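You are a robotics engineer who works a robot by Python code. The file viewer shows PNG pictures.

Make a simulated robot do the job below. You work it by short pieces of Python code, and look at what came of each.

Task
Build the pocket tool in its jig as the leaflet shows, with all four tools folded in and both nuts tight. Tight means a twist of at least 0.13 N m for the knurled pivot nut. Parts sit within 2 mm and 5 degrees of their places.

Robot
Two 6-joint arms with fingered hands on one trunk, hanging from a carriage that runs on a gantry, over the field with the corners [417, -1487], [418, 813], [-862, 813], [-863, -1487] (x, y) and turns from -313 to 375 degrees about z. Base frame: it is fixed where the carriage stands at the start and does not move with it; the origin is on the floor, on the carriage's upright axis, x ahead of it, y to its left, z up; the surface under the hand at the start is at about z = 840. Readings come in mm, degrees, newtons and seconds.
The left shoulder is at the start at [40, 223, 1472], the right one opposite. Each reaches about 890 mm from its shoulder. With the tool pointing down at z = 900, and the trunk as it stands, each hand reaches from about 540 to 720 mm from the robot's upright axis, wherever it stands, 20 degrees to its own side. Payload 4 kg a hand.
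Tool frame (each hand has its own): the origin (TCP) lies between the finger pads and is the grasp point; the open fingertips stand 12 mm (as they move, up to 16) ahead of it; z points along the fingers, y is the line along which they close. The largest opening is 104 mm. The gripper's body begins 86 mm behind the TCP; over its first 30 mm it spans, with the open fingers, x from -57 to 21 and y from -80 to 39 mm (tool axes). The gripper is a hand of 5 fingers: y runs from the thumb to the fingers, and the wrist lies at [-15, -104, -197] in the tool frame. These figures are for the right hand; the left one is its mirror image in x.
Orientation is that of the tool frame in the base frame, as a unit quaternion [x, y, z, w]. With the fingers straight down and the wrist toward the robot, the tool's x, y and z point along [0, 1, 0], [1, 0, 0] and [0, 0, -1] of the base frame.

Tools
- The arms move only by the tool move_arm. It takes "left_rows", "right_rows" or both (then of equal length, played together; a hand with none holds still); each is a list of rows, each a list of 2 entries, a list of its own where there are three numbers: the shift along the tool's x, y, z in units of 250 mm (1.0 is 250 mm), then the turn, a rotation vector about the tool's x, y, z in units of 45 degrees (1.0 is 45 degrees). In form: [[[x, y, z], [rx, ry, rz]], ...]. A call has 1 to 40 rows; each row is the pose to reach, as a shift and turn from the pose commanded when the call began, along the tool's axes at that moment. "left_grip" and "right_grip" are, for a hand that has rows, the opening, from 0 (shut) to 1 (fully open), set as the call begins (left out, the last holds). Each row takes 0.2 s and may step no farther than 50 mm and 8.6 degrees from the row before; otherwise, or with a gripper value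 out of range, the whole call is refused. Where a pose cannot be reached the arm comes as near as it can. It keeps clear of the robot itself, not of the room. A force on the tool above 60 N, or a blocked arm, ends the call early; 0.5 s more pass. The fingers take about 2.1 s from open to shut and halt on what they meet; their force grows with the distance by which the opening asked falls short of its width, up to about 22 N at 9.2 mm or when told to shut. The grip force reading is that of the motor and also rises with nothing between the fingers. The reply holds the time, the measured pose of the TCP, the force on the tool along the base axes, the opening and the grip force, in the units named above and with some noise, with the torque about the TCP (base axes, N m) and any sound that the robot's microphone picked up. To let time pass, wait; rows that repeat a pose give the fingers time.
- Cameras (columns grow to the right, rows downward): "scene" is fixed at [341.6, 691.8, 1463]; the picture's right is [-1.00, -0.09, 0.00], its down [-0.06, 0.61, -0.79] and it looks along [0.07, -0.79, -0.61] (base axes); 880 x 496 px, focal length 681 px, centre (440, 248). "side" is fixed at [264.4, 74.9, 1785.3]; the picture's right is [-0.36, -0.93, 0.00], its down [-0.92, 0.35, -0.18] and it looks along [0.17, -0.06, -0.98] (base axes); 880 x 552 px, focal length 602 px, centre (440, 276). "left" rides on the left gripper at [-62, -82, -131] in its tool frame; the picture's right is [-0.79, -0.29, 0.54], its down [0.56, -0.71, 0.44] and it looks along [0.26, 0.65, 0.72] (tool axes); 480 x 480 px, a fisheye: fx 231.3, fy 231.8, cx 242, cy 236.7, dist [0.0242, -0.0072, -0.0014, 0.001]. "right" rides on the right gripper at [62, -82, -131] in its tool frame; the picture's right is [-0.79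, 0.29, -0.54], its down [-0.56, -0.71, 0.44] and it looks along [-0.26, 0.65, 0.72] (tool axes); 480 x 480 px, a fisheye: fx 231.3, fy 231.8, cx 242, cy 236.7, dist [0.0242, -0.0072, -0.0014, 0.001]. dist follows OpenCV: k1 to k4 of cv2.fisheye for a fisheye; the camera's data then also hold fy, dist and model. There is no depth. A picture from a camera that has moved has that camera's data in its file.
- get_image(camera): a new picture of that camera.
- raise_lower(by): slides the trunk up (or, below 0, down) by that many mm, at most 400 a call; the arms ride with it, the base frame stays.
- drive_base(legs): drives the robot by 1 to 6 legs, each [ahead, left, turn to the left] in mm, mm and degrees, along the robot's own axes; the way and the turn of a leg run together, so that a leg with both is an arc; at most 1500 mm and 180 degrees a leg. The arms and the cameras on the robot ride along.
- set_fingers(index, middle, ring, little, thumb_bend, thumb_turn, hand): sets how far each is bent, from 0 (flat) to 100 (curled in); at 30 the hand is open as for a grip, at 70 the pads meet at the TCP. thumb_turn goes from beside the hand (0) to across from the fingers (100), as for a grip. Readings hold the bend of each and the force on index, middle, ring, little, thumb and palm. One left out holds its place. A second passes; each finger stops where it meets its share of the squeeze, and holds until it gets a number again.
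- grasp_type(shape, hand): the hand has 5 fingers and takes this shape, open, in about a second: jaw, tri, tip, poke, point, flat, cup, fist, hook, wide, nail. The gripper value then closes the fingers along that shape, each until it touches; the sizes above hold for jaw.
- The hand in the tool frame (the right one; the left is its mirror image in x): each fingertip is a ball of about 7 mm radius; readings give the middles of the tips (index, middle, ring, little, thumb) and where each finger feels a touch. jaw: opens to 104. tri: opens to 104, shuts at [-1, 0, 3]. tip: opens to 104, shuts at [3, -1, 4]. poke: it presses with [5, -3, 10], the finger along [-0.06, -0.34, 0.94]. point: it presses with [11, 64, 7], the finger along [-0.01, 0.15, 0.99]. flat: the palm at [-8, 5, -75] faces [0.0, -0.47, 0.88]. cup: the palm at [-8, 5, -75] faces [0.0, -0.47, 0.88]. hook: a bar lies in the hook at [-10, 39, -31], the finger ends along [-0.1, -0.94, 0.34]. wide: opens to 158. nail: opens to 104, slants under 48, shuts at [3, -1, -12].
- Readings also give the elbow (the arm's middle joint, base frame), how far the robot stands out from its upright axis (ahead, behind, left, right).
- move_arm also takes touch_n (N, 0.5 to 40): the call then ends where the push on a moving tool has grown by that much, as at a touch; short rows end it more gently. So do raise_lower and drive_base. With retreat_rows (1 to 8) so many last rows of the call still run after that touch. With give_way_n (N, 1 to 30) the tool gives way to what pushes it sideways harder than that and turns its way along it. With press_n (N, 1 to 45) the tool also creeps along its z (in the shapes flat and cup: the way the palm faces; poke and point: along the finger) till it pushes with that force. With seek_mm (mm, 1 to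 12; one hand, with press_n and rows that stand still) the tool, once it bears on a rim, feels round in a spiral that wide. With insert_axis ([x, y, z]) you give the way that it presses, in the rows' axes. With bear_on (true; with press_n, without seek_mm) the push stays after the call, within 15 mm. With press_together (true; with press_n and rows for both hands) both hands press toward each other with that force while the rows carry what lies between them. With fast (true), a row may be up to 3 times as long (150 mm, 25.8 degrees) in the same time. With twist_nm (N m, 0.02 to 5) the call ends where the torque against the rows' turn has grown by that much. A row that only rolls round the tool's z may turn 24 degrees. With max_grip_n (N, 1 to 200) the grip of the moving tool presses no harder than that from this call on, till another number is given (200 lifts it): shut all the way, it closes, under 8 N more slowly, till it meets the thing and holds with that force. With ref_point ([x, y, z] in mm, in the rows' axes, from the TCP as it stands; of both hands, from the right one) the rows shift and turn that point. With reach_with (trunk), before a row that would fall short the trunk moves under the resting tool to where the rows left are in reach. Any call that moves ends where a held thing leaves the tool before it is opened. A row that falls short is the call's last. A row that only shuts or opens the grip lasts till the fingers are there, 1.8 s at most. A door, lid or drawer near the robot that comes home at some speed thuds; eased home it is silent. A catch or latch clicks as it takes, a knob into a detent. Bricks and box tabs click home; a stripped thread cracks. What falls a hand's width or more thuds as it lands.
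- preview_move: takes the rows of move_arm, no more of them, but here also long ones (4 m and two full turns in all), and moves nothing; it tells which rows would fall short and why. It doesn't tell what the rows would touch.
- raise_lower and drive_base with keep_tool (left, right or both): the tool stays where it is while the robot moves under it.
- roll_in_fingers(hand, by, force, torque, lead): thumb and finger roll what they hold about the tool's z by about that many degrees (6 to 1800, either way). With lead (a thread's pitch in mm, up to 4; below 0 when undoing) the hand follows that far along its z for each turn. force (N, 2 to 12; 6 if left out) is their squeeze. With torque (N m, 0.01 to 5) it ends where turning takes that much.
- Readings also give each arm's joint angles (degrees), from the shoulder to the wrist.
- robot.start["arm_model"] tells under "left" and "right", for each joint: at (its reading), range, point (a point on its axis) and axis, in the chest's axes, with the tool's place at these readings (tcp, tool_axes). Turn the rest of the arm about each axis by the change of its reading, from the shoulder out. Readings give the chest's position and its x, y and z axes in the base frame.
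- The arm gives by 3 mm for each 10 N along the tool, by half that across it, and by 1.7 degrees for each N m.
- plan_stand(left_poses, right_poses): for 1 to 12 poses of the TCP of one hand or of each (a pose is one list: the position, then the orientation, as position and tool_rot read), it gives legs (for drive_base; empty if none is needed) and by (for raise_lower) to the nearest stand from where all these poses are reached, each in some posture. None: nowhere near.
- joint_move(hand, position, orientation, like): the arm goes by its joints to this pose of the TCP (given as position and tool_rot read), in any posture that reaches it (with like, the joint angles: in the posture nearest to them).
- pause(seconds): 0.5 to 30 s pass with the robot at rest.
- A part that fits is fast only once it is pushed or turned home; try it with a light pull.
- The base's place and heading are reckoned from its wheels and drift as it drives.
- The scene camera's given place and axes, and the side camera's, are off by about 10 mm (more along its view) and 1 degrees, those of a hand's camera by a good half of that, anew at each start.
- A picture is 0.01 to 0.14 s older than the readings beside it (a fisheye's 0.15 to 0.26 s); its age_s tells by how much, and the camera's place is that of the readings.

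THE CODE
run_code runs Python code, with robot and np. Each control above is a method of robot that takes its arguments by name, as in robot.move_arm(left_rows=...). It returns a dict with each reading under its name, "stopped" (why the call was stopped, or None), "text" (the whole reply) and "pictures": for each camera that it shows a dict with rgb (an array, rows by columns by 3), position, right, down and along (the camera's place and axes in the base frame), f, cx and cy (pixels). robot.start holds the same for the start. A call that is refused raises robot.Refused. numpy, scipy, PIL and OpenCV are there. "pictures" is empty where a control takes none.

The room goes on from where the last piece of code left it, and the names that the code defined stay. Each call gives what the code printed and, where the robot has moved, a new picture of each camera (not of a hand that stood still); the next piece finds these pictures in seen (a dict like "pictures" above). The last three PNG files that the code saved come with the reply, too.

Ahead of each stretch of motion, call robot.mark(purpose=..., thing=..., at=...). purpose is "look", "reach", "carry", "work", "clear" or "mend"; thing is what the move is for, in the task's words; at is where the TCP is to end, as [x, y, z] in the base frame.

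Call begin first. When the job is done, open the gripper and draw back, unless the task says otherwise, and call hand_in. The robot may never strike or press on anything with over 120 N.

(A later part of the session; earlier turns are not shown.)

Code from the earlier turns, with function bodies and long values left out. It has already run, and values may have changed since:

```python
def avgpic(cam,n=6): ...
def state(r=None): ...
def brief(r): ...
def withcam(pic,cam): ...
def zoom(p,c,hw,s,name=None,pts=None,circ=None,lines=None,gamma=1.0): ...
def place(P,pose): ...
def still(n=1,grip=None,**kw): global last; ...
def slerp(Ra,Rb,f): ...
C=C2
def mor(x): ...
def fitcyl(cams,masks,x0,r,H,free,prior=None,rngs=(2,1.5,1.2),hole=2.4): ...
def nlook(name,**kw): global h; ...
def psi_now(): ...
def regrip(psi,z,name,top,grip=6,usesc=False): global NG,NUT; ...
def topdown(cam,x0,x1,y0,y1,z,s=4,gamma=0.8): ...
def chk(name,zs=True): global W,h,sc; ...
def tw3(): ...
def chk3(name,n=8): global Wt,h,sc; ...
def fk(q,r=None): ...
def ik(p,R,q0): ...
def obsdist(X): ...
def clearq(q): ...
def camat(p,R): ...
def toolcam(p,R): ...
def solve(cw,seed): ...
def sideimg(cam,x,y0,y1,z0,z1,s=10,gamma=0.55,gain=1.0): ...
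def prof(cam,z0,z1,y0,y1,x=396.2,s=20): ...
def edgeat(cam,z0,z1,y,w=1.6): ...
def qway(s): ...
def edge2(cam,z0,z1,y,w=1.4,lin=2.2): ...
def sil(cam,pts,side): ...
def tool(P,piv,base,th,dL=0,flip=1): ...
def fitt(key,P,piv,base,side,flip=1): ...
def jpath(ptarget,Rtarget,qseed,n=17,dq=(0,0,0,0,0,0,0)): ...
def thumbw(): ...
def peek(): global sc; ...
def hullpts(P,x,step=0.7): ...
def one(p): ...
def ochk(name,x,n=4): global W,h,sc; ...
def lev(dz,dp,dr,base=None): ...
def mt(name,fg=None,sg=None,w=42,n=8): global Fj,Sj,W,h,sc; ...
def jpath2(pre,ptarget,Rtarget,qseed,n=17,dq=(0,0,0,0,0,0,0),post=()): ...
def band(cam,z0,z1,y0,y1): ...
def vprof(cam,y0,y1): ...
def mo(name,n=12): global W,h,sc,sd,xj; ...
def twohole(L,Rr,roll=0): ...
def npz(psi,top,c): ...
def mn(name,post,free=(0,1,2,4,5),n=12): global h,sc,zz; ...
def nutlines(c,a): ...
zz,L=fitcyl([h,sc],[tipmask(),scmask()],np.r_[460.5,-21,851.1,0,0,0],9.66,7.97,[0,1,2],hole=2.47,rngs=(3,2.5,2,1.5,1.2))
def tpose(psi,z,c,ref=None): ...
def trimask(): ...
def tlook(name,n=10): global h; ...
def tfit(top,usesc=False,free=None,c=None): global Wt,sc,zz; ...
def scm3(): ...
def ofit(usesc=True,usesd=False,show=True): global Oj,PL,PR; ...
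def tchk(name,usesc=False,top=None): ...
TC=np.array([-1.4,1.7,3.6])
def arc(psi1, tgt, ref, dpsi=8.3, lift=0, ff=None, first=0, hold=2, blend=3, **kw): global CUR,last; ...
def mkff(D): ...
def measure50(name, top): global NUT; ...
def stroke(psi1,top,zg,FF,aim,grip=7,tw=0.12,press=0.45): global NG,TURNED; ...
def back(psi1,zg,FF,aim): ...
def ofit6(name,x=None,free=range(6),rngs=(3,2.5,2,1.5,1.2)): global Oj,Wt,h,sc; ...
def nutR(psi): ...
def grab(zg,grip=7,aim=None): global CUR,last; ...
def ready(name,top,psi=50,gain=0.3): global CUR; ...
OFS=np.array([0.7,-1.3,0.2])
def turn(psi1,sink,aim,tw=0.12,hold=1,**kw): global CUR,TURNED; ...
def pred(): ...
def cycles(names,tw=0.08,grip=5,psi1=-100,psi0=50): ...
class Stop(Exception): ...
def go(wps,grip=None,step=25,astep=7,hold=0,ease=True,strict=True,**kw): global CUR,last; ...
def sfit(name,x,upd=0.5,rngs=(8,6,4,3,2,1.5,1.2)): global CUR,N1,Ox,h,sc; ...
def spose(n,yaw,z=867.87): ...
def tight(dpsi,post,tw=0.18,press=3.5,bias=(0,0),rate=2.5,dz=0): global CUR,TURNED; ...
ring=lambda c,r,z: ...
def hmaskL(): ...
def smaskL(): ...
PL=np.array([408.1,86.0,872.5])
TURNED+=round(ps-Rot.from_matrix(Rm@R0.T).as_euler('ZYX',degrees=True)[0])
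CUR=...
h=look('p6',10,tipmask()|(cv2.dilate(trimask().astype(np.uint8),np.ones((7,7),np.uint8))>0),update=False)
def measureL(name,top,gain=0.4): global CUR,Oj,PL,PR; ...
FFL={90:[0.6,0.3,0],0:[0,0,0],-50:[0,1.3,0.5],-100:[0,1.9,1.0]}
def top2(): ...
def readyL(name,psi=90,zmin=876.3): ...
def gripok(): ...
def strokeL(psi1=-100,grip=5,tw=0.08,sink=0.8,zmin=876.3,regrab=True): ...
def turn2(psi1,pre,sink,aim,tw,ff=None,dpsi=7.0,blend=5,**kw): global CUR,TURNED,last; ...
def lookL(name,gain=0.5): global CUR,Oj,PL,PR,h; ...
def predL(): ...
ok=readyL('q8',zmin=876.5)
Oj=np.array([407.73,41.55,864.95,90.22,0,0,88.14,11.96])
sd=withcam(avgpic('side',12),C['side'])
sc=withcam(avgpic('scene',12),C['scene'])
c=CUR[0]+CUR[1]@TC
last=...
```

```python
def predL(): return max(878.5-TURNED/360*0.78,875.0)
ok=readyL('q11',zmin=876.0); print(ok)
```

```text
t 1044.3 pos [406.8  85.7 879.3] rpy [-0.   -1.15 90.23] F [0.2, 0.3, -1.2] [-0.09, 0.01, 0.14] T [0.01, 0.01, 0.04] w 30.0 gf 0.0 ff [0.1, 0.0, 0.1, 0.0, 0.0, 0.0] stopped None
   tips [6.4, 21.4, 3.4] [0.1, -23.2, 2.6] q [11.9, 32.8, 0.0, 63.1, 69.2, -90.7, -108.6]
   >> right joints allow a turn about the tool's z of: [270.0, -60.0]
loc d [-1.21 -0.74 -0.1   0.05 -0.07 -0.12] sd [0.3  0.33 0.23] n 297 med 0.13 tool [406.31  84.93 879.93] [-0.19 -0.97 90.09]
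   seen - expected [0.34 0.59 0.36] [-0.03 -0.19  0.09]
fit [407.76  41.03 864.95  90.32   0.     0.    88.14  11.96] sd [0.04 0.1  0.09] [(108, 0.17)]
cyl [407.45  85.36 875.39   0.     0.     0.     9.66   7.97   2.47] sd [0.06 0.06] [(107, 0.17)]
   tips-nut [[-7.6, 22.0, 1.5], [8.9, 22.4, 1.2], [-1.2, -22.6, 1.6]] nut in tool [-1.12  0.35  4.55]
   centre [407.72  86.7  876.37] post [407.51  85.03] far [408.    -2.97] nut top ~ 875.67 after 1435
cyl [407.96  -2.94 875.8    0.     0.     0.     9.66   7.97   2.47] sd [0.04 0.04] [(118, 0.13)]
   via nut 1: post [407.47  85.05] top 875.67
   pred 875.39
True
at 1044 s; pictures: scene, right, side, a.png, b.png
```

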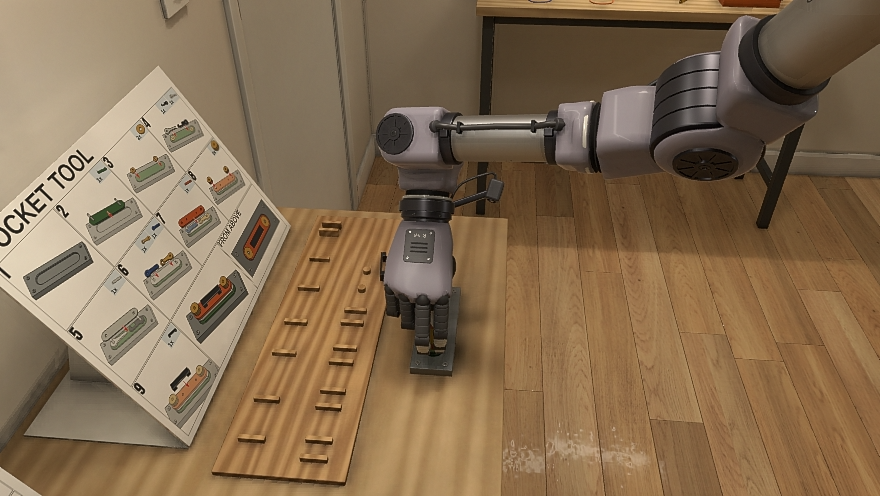

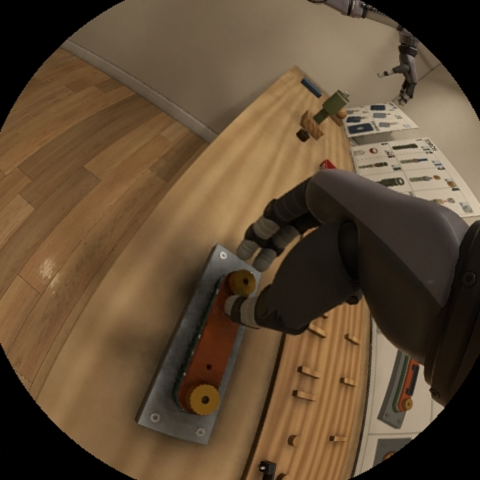

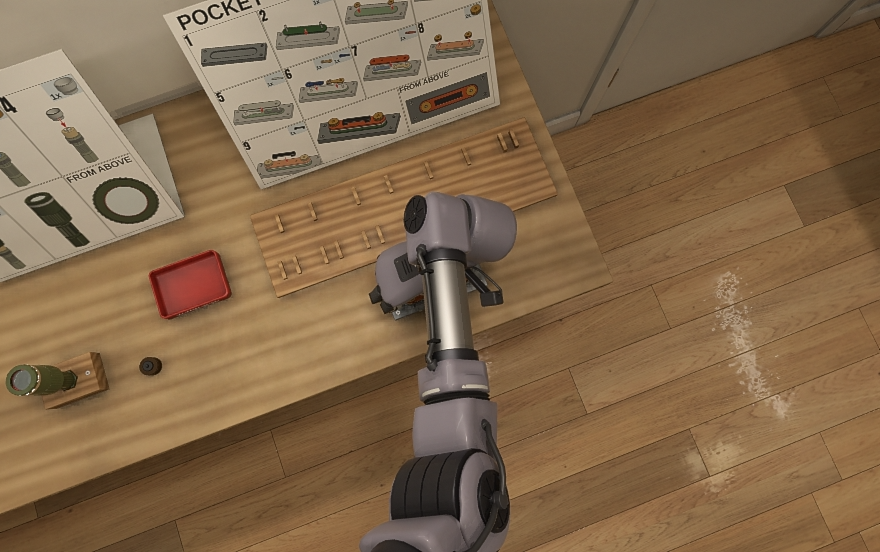

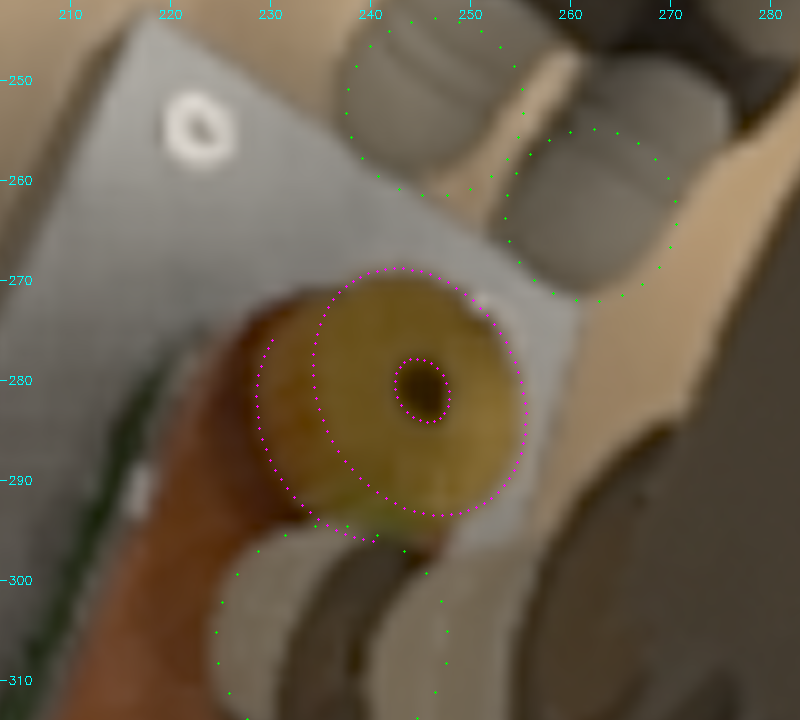

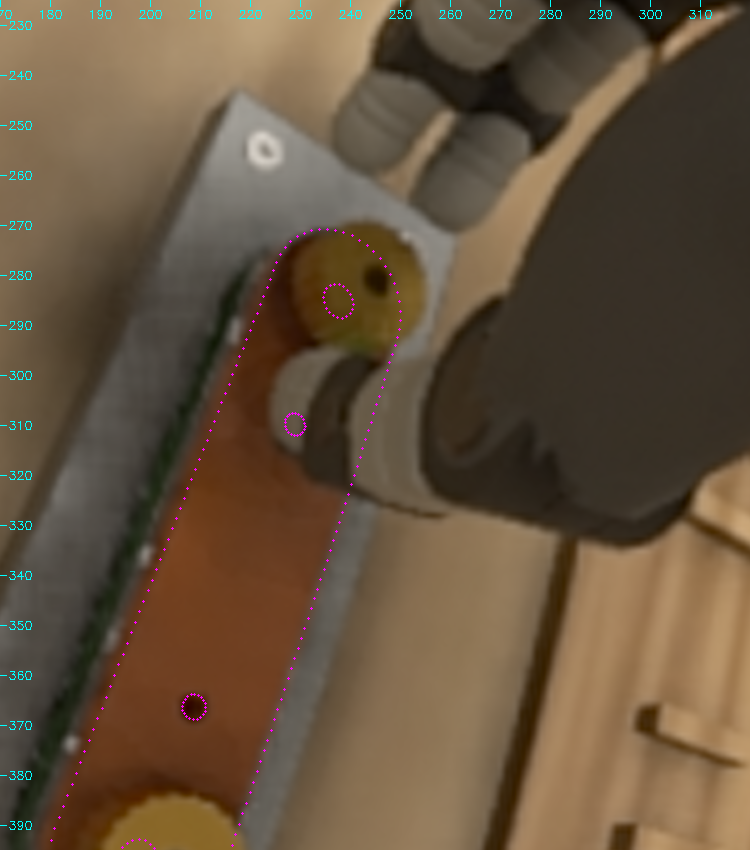

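```python
grab(876.2,grip=6,aim=[PL[0],PL[1]+0.4])
if not gripok(): still(1)
assert gripok() and not last['stopped']
turn2(-100,0.9,0.3,[407.7,85.8],0.05,ff=mkff(FFL),dpsi=7)
lookL('q12')
```

```text
t 1045.5 pos [404.3  83.7 879. ] rpy [-0.   -0.92 90.11] F [-0.4, 0.0, 0.1] [-0.4, 0.5, 0.09] T [0.01, -0.02, 0.02] w 13.1 gf 6.2 ff [3.0, 2.6, 0.0, 0.0, 4.3, 0.0] stopped None
   tips [6.6, 13.0, 4.1] [-0.7, -14.9, 3.5] q [12.0, 32.9, 0.0, 63.0, 69.2, -90.6, -108.6]
   >> right joints allow a turn about the tool's z of: [270.0, -60.0]
   tips [-10.0, 12.6, 4.5] touch [[3.9, 8.4, 3.8], [-8.2, 8.7, 3.8], None, None, [-2.2, -9.0, 2.9]]
t 1050.6 pos [408.9  88.4 879.2] rpy [  0.19  -1.06 -46.21] F [0.5, -0.5, 0.0]  T [-0.01, 0.02, 0.0] w 12.2 gf 5.6 ff [4.1, 3.9, 0.0, 0.0, 4.8, 0.0] stopped stopped in row 22 (right hand): the torque grew by the amount asked; the commanded pose is now the measured one
   tips [5.5, 11.7, 3.6] [-0.7, -14.9, 3.5] q [-13.4, 14.7, 0.0, 90.1, -18.7, -53.0, 60.7]
   >> right joints allow a turn about the tool's z of: [130.0, -200.0]
   >> stopped in row 22 (right hand): the torque grew by the amount asked; the commanded pose is now the measured one
   turned 1571 [[5.5, 11.7, 3.6], [-10.0, 12.6, 4.5], [-26.8, -4.0, -65.4], [-44.0, -7.4, -69.7], [-0.7, -14.9, 3.5]] [[3.1, 7.8, 3.8], [-6.0, 10.5, 4.3], None, None, [0.1, -9.0, 3.4]]
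loc d [ 0.46 -0.32  0.24 -0.04 -0.04 -0.11] sd [0.32 0.33 0.37] n 306 med 0.33 tool [407.94  87.99 880.17] [  0.24  -0.97 -46.51]
   seen - expected [ 0.46 -0.05  1.52] [ 0.11  0.03 -0.3 ]
fit [407.66  43.73 864.95  90.37   0.     0.    88.14  11.96] sd [1.23 0.21 1.59] [(11, 0.11)]
   centre [408.15  85.76 876.6 ] PR [407.95  -0.27] PL [407.38  87.73] tips z [876.81 875.86 876.44]
at 1051 s; pictures: scene, right, side, a.png
```

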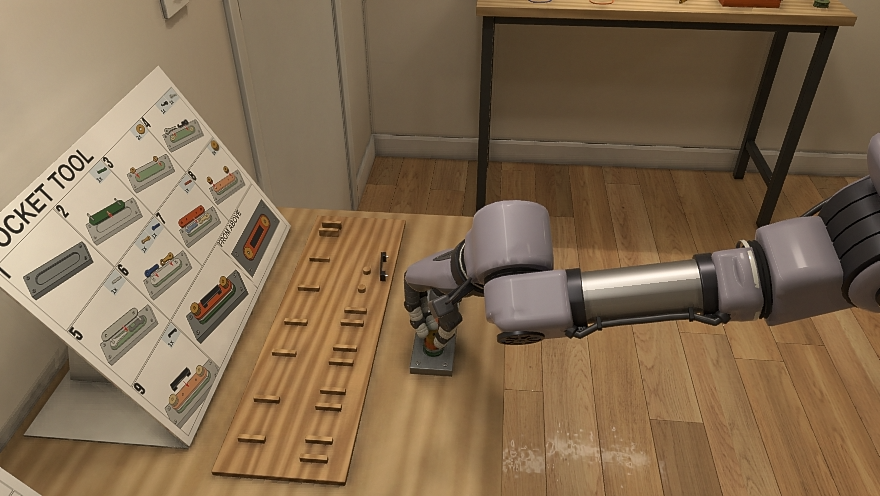

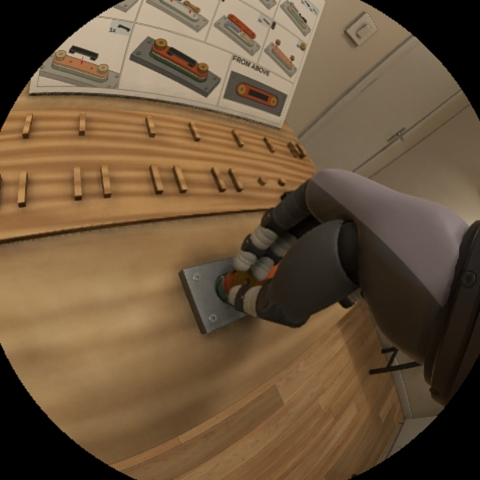

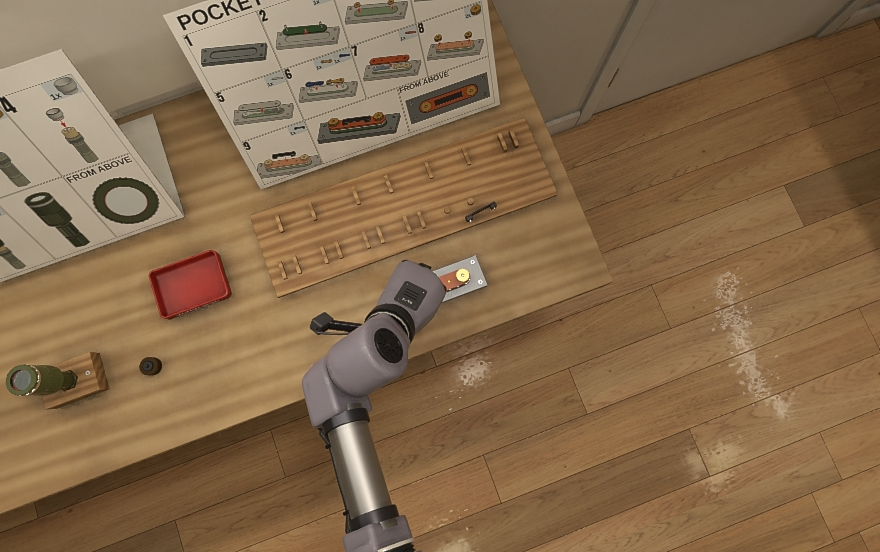

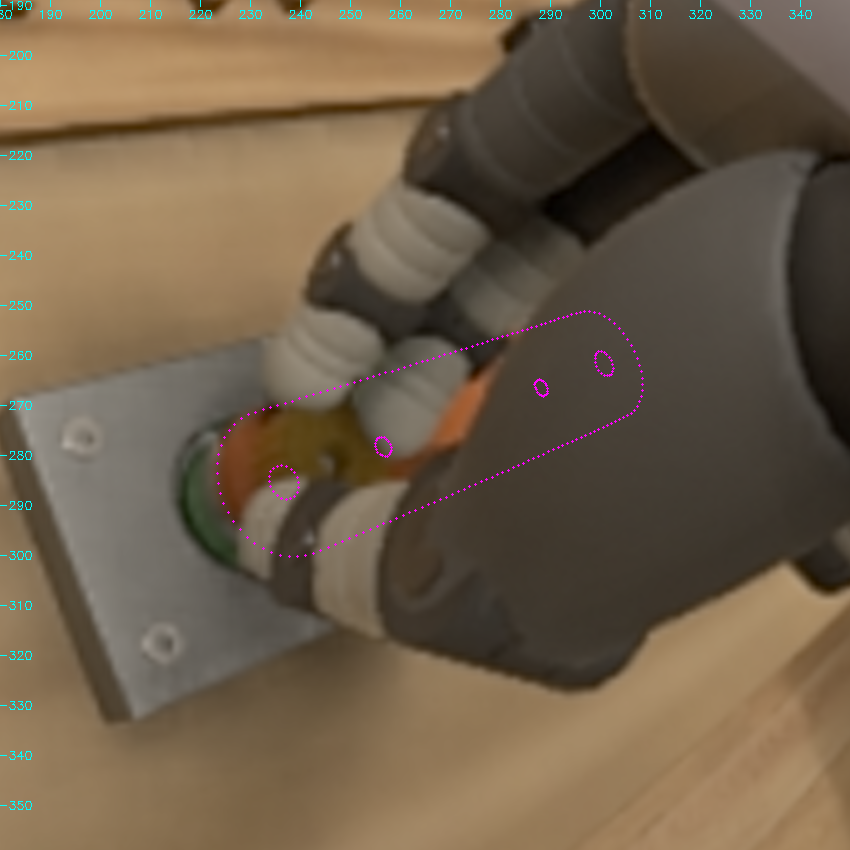

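```python
def farfit():
    global sd,OF
    sd=withcam(avgpic('side',10),C['side'])
    z1,L=fitcyl([sd],[None],np.r_[407.9,-2.5,875.8,0,0,0],9.66,7.97,[0,1],hole=2.47,rngs=(3,2,1.5,1.2))
    zoom(sd,(455,280),(35,28),10,'b.png',gamma=0.9,lines=[L[0]]); return z1[:2]
print(farfit())
robot.mark(purpose="work",thing="second knurled pivot nut, tighten",at=[408,88,879])
still(4,grip=0.0,max_grip_n=12,press_n=3)
print(last['right_fingertips'])
E=[CUR[0].copy(),CUR[1].copy()]
tlook('q13'); print('centre',CUR[0]+CUR[1]@TC, 'meas',state()[0]+state()[1]@TC+OFS)
print(farfit())
zoom(h,(243,278),(40,36),10,'a.png',gamma=0.6)
```

```text
cyl [407.36  -2.51 875.8    0.     0.     0.     9.66   7.97   2.47] sd [0.1 0.1] [(122, 0.17)]
[407.36  -2.51]
t 1051.7 pos [407.7  88.2 879.5] rpy [  0.3   -1.11 -46.21] F [1.4, 1.2, 1.7] [1.39, 0.51, 1.77] T [0.03, -0.04, 0.05] w 12.9 gf 12.3 ff [7.0, 6.7, 0.0, 0.0, 10.1, 0.1] stopped None
   tips [5.5, 11.7, 3.6] [-0.3, -14.2, 2.4] q [-13.4, 14.7, 0.0, 89.9, -18.8, -52.8, 60.8]
   >> right joints allow a turn about the tool's z of: [130.0, -200.0]
   touch [[3.1, 7.7, 4.1], [-7.5, 8.6, 2.9], None, None, [0.3, -9.1, 1.3]]
[[5.5, 11.7, 3.6], [-9.9, 13.3, 3.1], [-26.8, -4.0, -65.4], [-44.0, -7.4, -69.7], [-0.3, -14.2, 2.4]]
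loc d [-0.12  0.06 -0.64 -0.12 -0.05  0.04] sd [0.32 0.33 0.36] n 317 med 0.33 tool [407.71  87.69 878.99] [  0.2   -1.05 -46.28]
   seen - expected [ 0.   -0.32 -0.43] [-0.04 -0.02  0.08]
centre [407.93  85.45 875.41] meas [408.63  84.67 876.13]
cyl [407.67  -2.5  875.8    0.     0.     0.     9.66   7.97   2.47] sd [0.11 0.1 ] [(122, 0.21)]
[407.67  -2.5 ]
at 1052 s; pictures: scene, side, b.png, a.png
```

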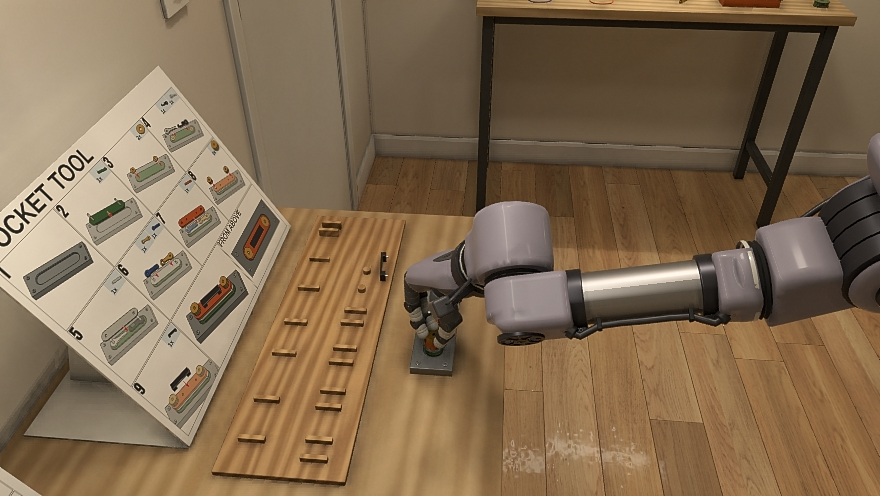

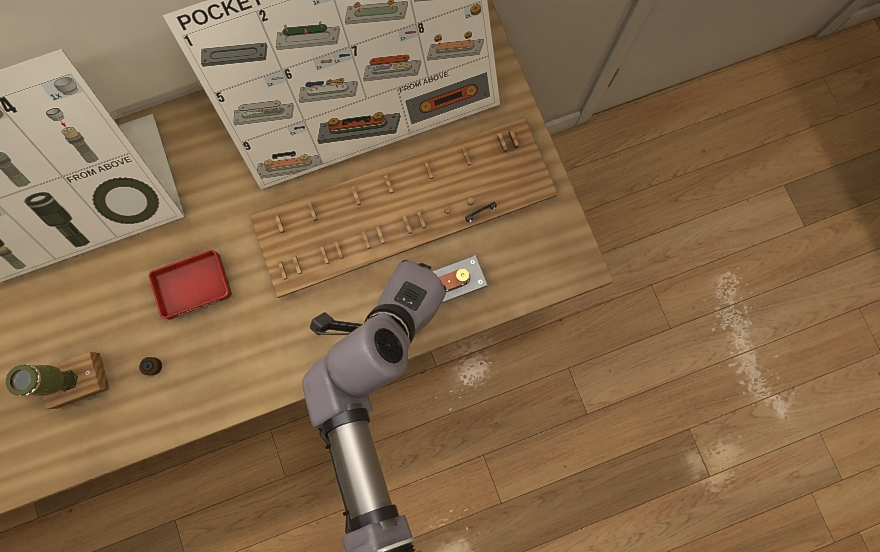

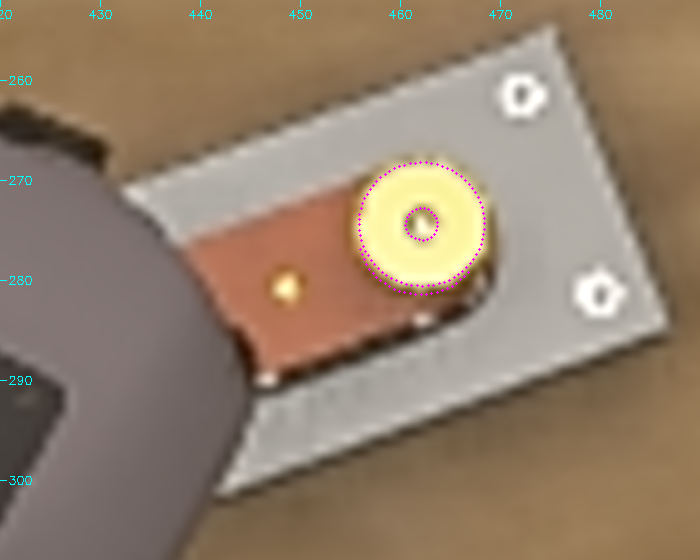

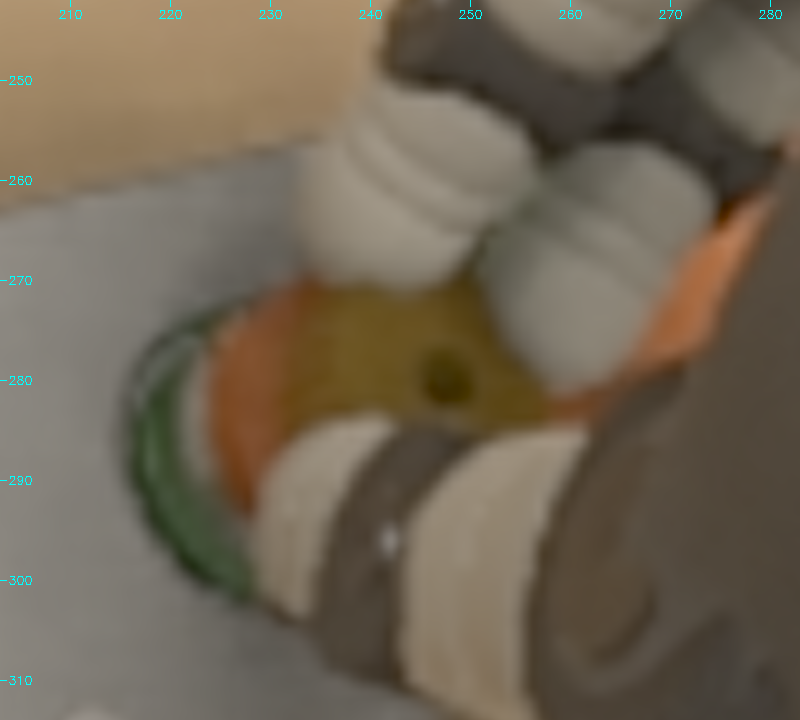

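```python
c=CUR[0]+CUR[1]@TC
turn2(psi_now()-32,0.7,0.05,[c[0],c[1]-0.6],0.16,ff=mkff(FFL),dpsi=4.5,blend=2)
print(farfit())
tlook('q14'); print('centre',CUR[0]+CUR[1]@TC, 'meas',state()[0]+state()[1]@TC+OFS)
zoom(h,(243,278),(40,36),10,'a.png',gamma=0.6)
```

```text
t 1054.1 pos [409.8  87.4 877.9] rpy [  0.01  -1.04 -78.64] F [0.9, 0.6, 3.9] [1.6, 0.78, 3.02] T [-0.03, -0.03, 0.09] w 13.0 gf 12.5 ff [8.0, 6.0, 0.0, 0.0, 10.9, 0.0] stopped None
   tips [5.5, 11.7, 3.6] [-1.1, -13.7, 2.6] q [-4.6, 8.8, 0.0, 82.3, -30.0, -72.3, 87.3]
   >> right joints allow a turn about the tool's z of: [100.0, -230.0]
   turned 1603 [[5.5, 11.7, 3.6], [-9.9, 13.3, 3.1], [-26.8, -4.0, -65.4], [-44.0, -7.4, -69.7], [-1.1, -13.7, 2.6]] [[3.0, 7.5, 4.4], [-7.0, 9.3, 2.8], None, None, [-0.2, -9.5, 1.6]]
cyl [407.93  -2.75 875.8    0.     0.     0.     9.66   7.97   2.47] sd [0.11 0.1 ] [(122, 0.21)]
[407.93  -2.75]
loc d [-1.1  -0.37 -0.16  0.14 -0.01 -0.03] sd [0.32 0.28 0.3 ] n 410 med 0.13 tool [409.19  87.08 878.13] [ -0.07  -0.76 -78.71]
   seen - expected [ 0.25  0.22 -0.1 ] [ 0.22  0.12 -0.43]
centre [408.15  85.1  874.55] meas [409.48  84.09 874.53]
at 1054 s; pictures: scene, right, side, b.png, a.png
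```

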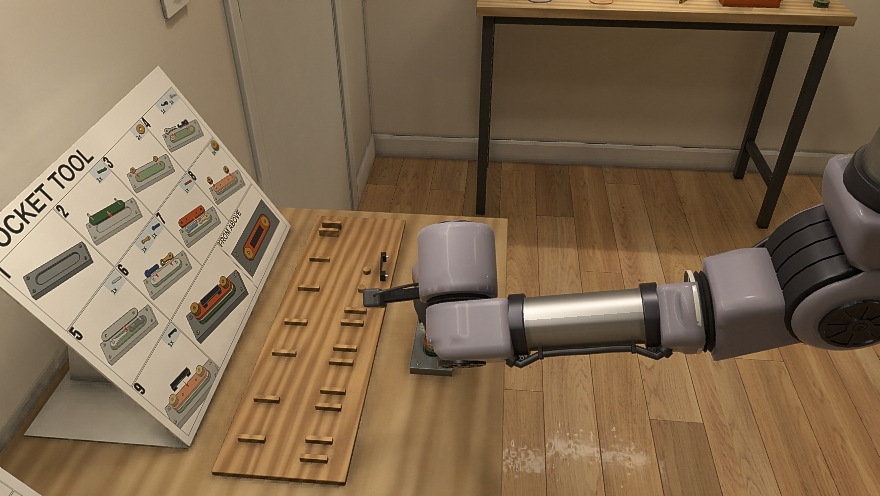

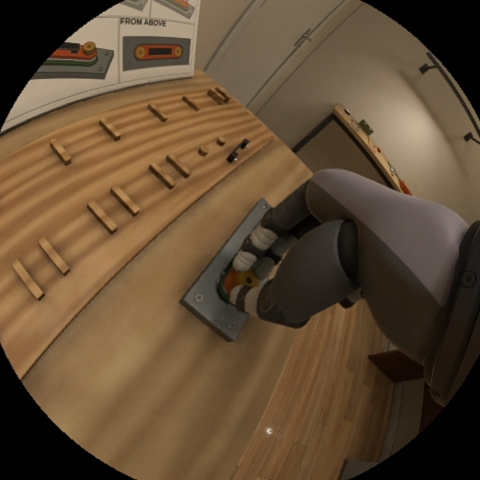

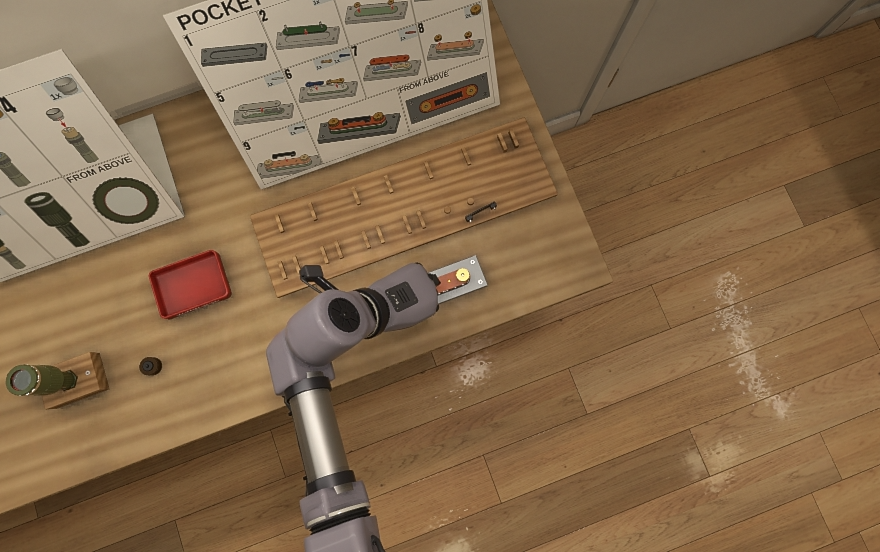

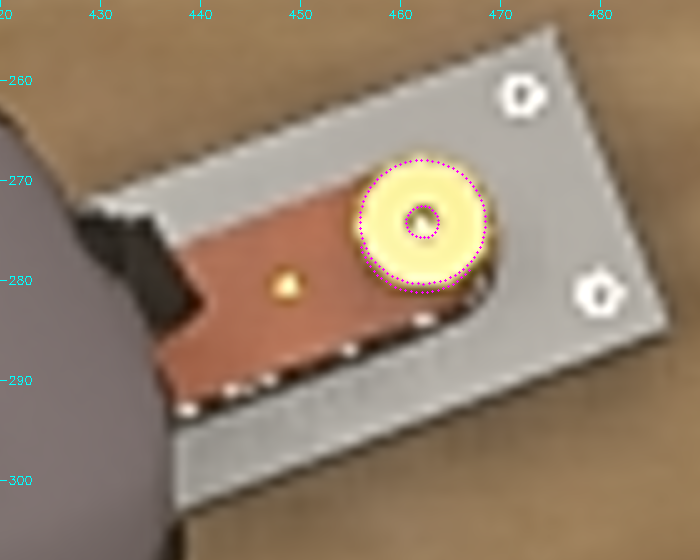

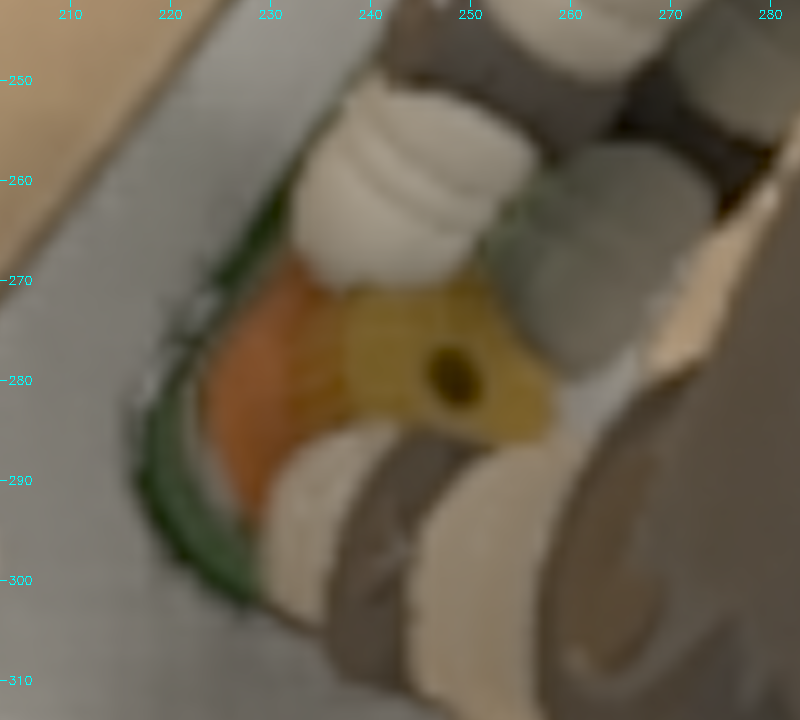

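```python
c=CUR[0]+CUR[1]@TC
turn2(-116,-0.2,0.08,[c[0]-0.3,c[1]-0.2],0.11,ff=mkff(FFL),dpsi=4.5,blend=2)
print(farfit())
TT=[last['right_wrist_torque'][2]]
for i in range(2):
    last=robot.pause(seconds=0.5); TT.append(last['right_wrist_torque'][2])
brief(last); print(TT)
hh=avgpic('right',6); zoom(hh,(243,278),(40,36),10,'a.png',gamma=0.6)
```

```text
t 1056.6 pos [411.   84.  877.8] rpy [   0.53   -1.29 -115.88] F [3.0, -0.8, 3.6] [2.84, -1.43, 3.88] T [-0.04, 0.02, 0.05] w 12.8 gf 12.1 ff [4.7, 8.6, 0.1, 0.0, 10.1, 0.1] stopped None
   tips [6.5, 8.0, 1.9] [-0.7, -13.3, 1.8] q [7.8, 7.2, 0.0, 68.7, -27.7, -92.7, 116.1]
   >> right joints allow a turn about the tool's z of: [60.0, -270.0]
   turned 1640 [[6.5, 8.0, 1.9], [-10.3, 13.7, 3.6], [-26.8, -4.0, -65.4], [-44.0, -7.4, -69.7], [-0.7, -13.3, 1.8]] [[1.3, 6.3, 2.3], [-8.8, 9.4, 2.7], None, None, [-0.4, -8.0, 2.9]]
cyl [405.56  -2.4  875.8    0.     0.     0.     9.66   7.97   2.47] sd [0.11 0.1 ] [(122, 0.21)]
[405.56  -2.4 ]
t 1057.6 pos [411.   84.  877.7] rpy [   0.53   -1.29 -115.88] F [2.4, -1.3, 3.4] [2.31, -0.76, 4.06] T [0.0, 0.0, 0.09] w 13.0 gf 11.5 ff [4.5, 8.5, 0.0, 0.0, 10.3, 0.2] stopped None
   tips [6.5, 8.0, 1.9] [-0.7, -13.3, 1.8] q [7.8, 7.2, 0.0, 68.7, -27.7, -92.7, 116.1]
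[0.05, 0.07, 0.09]
at 1058 s; pictures: scene, right, side, b.png, a.png
```

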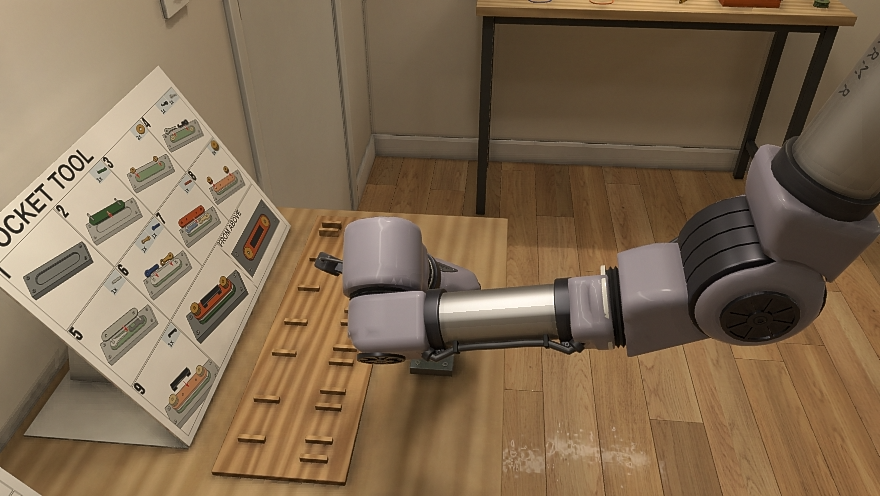

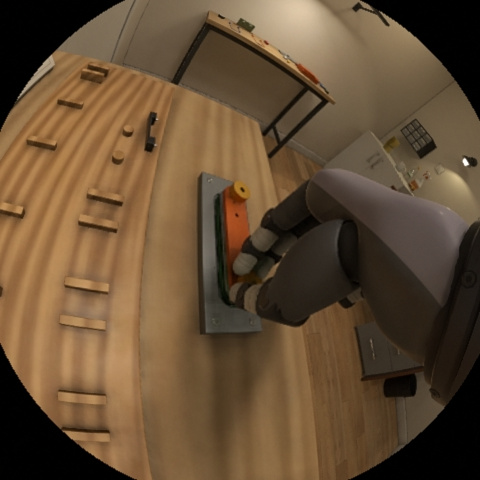

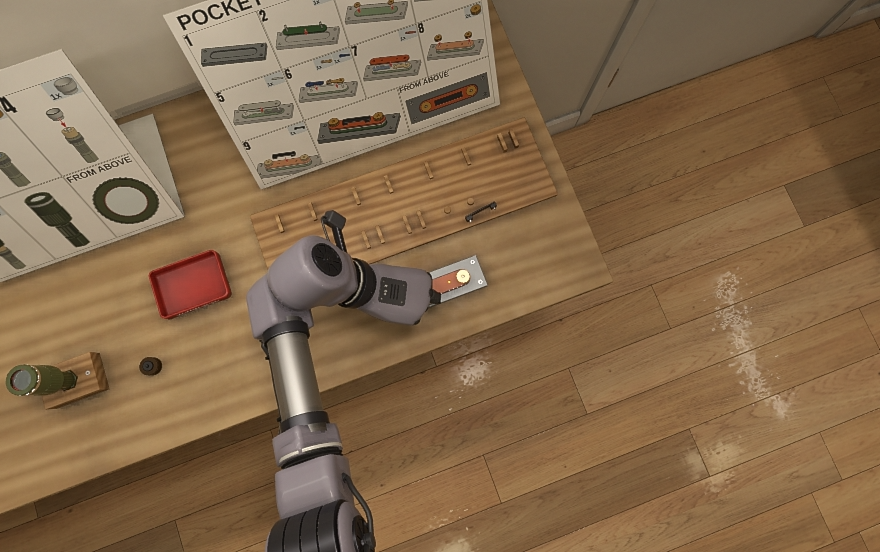

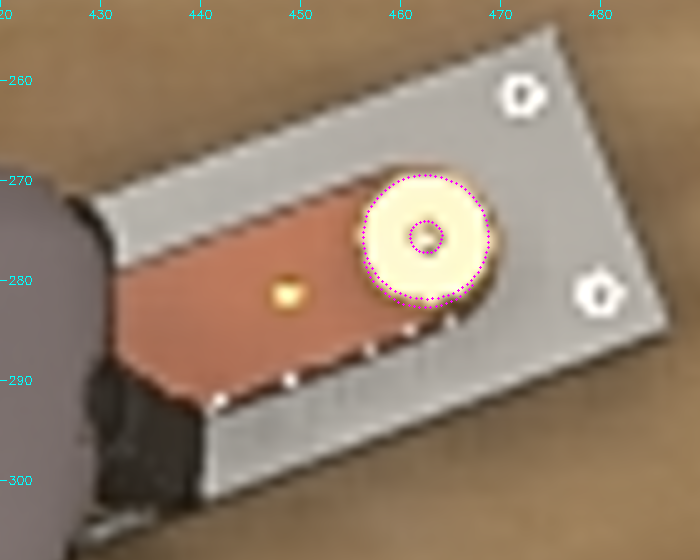

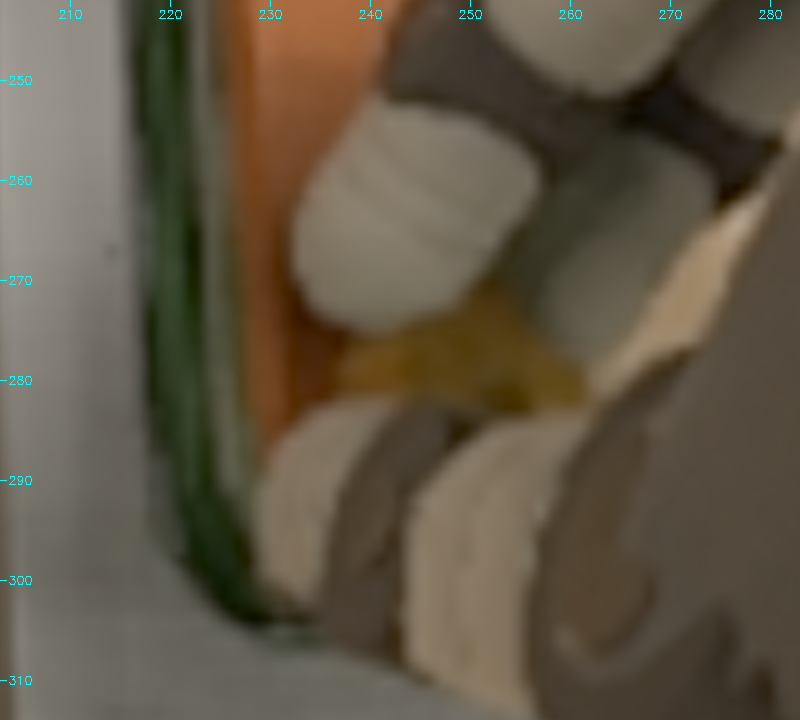

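```python
robot.mark(purpose="work",thing="second knurled pivot nut, new grip",at=[406.5,86,879])
PL=np.array([407.8,85.6,872.5])
arc(22,[408.0,85.7,876.2],TC,lift=2.0,ff=mkff(FFL),first=2,right_grip=30/104); assert not last['stopped']
E=[CUR[0].copy(),CUR[1].copy()]
tlook('q15'); print('centre',CUR[0]+CUR[1]@TC, 'meas',state()[0]+state()[1]@TC+OFS)
tfit(875.8,usesc=True,c=PL); print(zz[:3])
z1,L=fitcyl([h],[trimask()],np.r_[407.9,-2.5,875.8,0,0,0],9.66,7.97,[0,1],hole=2.47,rngs=(3,2,1.5,1.2))
print(farfit())
```

```text
t 1064.0 pos [404.8  87.5 879.7] rpy [-0.47 -1.15 22.27] F [-0.4, -0.1, 0.1] [0.43, 0.08, 0.27] T [0.0, 0.01, -0.02] w 29.0 gf 0.0 ff [0.1, 0.1, 0.0, 0.1, 0.1, 0.1] stopped None
   tips [6.4, 21.8, 3.6] [0.3, -23.1, 3.1] q [-15.7, 35.3, 0.0, 92.1, 54.4, -41.5, -32.3]
   >> right joints allow a turn about the tool's z of: [200.0, -130.0]
loc d [ 1.37  1.7  -0.13  0.02 -0.06 -0.06] sd [0.34 0.27 0.24] n 365 med 0.12 tool [405.98  85.8  878.28] [-0.59 -1.03 22.08]
   seen - expected [ 0.14 -0.54 -1.49] [-0.54 -0.25  0.07]
centre [408.16  85.13 874.73] meas [407.68  85.55 876.35]
cyl [407.17  86.06 875.98   0.     0.     0.     9.66   7.97   2.47] sd [0.08 0.07 0.11] [(106, 0.18), (123, 0.18)]
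   tips-nut [[17.6, 14.2, -0.9], [24.0, -0.8, -0.4], [-21.7, -8.3, -1.2]] nut in tool [-0.18  1.16  2.33]
[407.17  86.06 875.98]
cyl [407.81  -1.61 875.8    0.     0.     0.     9.66   7.97   2.47] sd [0.07 0.08] [(111, 0.18)]
cyl [407.72  -2.26 875.8    0.     0.     0.     9.66   7.97   2.47] sd [0.11 0.11] [(121, 0.22)]
[407.72  -2.26]
at 1064 s; pictures: scene, right, side, a.png, b.png
```

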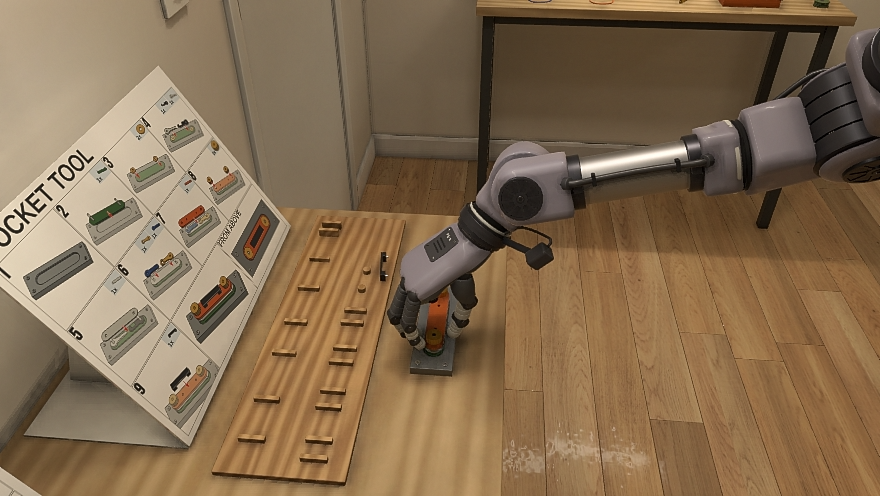

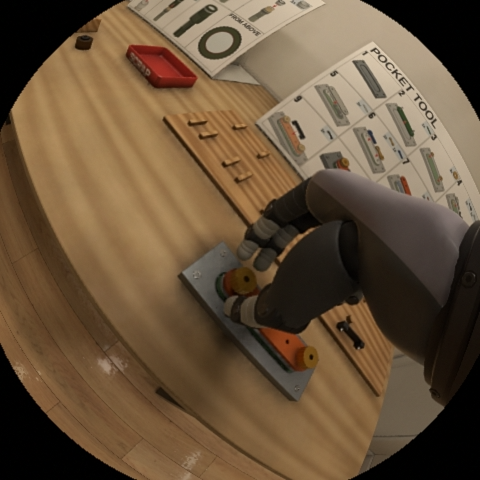

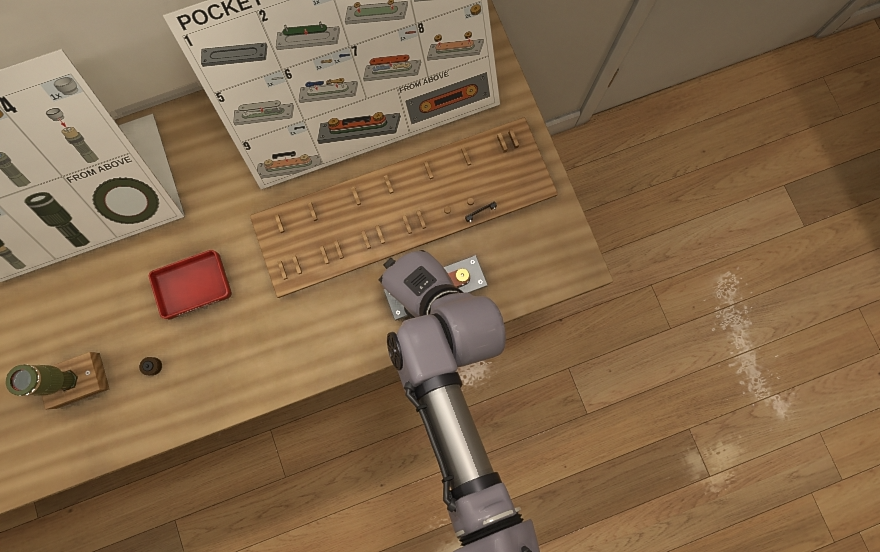

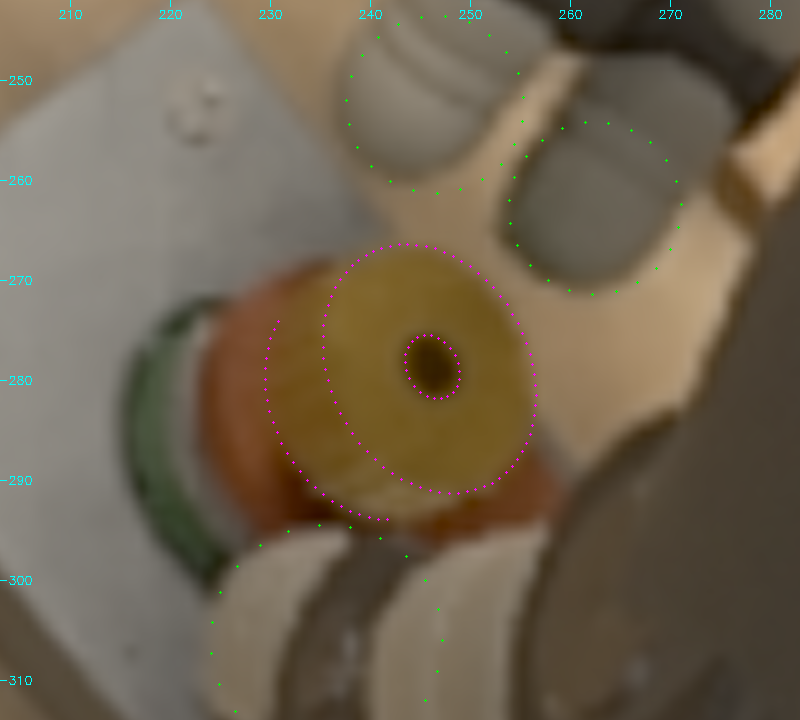

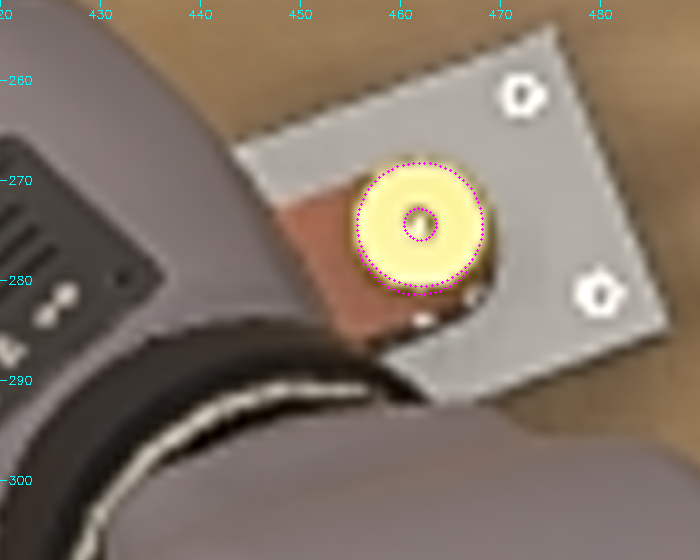

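```python
CUR=[E[0]+0.6*(CUR[0]-E[0]),slerp(E[1],CUR[1],0.7)]
robot.mark(purpose="work",thing="second knurled pivot nut, tighten",at=[405.5,86.5,878.5])
grab(875.3,grip=7,aim=[407.4,86.0])
if not gripok(): still(1)
assert gripok() and not last['stopped']
still(4,grip=0.0,max_grip_n=19,press_n=4)
print(last['right_fingertips'])
E=[CUR[0].copy(),CUR[1].copy()]
tlook('q16'); print('centre',CUR[0]+CUR[1]@TC, 'meas',state()[0]+state()[1]@TC+OFS)
tfit(875.9,usesc=True,c=PL); print(zz[:3])
print(farfit())
```

```text
t 1065.3 pos [404.7  88.8 877.9] rpy [-0.09 -1.3  22.02] F [0.5, 0.2, -0.3] [0.4, 0.34, 0.41] T [0.0, 0.01, -0.04] w 10.9 gf 7.3 ff [3.9, 4.0, 0.0, 0.0, 6.5, 0.0] stopped None
   tips [6.7, 12.1, 3.6] [-0.3, -14.0, 2.7] q [-15.7, 35.4, 0.0, 92.0, 55.1, -41.4, -32.5]
   >> right joints allow a turn about the tool's z of: [200.0, -130.0]
   tips [-10.2, 14.8, 4.0] touch [[4.1, 8.5, 3.2], [-7.4, 9.5, 3.8], None, None, [-1.5, -8.2, 2.8]]
t 1066.4 pos [404.3  88.7 877.6] rpy [-0.09 -1.3  22.02] F [-0.7, 1.1, 4.0] [-0.94, 0.79, 3.15] T [0.01, 0.01, 0.02] w 10.4 gf 19.0 ff [9.5, 9.7, 0.0, 0.1, 18.7, 0.0] stopped None
   tips [6.2, 12.0, 4.1] [0.4, -12.1, 3.7] q [-15.5, 35.3, 0.0, 91.7, 55.3, -41.4, -32.8]
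   >> right joints allow a turn about the tool's z of: [200.0, -130.0]
   touch [[4.6, 8.3, 3.7], [-8.9, 8.3, 3.2], None, None, [-0.5, -7.8, 3.1]]
[[6.2, 12.0, 4.1], [-9.3, 13.3, 3.2], [-27.4, -5.0, -64.7], [-43.0, -8.5, -69.6], [0.4, -12.1, 3.7]]
loc d [-0.77  0.06  2.31 -0.07 -0.   -0.02] sd [0.33 0.26 0.22] n 369 med 0.10 tool [405.46  87.43 875.99] [-0.14 -1.31 22.09]
   seen - expected [ 0.22  0.79 -2.88] [-0.02 -0.34  0.03]
centre [407.64  86.79 872.43] meas [407.18  86.76 874.24]
cyl [407.05  86.18 876.31   0.     0.     0.     9.66   7.97   2.47] sd [0.14 0.12 0.18] [(38, 0.2), (67, 0.17)]
   tips-nut [[8.2, 11.9, -4.1], [15.2, -2.0, -3.2], [-11.9, -2.5, -4.3]] nut in tool [-1.75  1.01 -0.3 ]
[407.05  86.18 876.31]
cyl [407.93  -2.34 875.8    0.     0.     0.     9.66   7.97   2.47] sd [0.1 0.1] [(122, 0.19)]
[407.93  -2.34]
at 1066 s; pictures: scene, right, side, a.png, b.png
```

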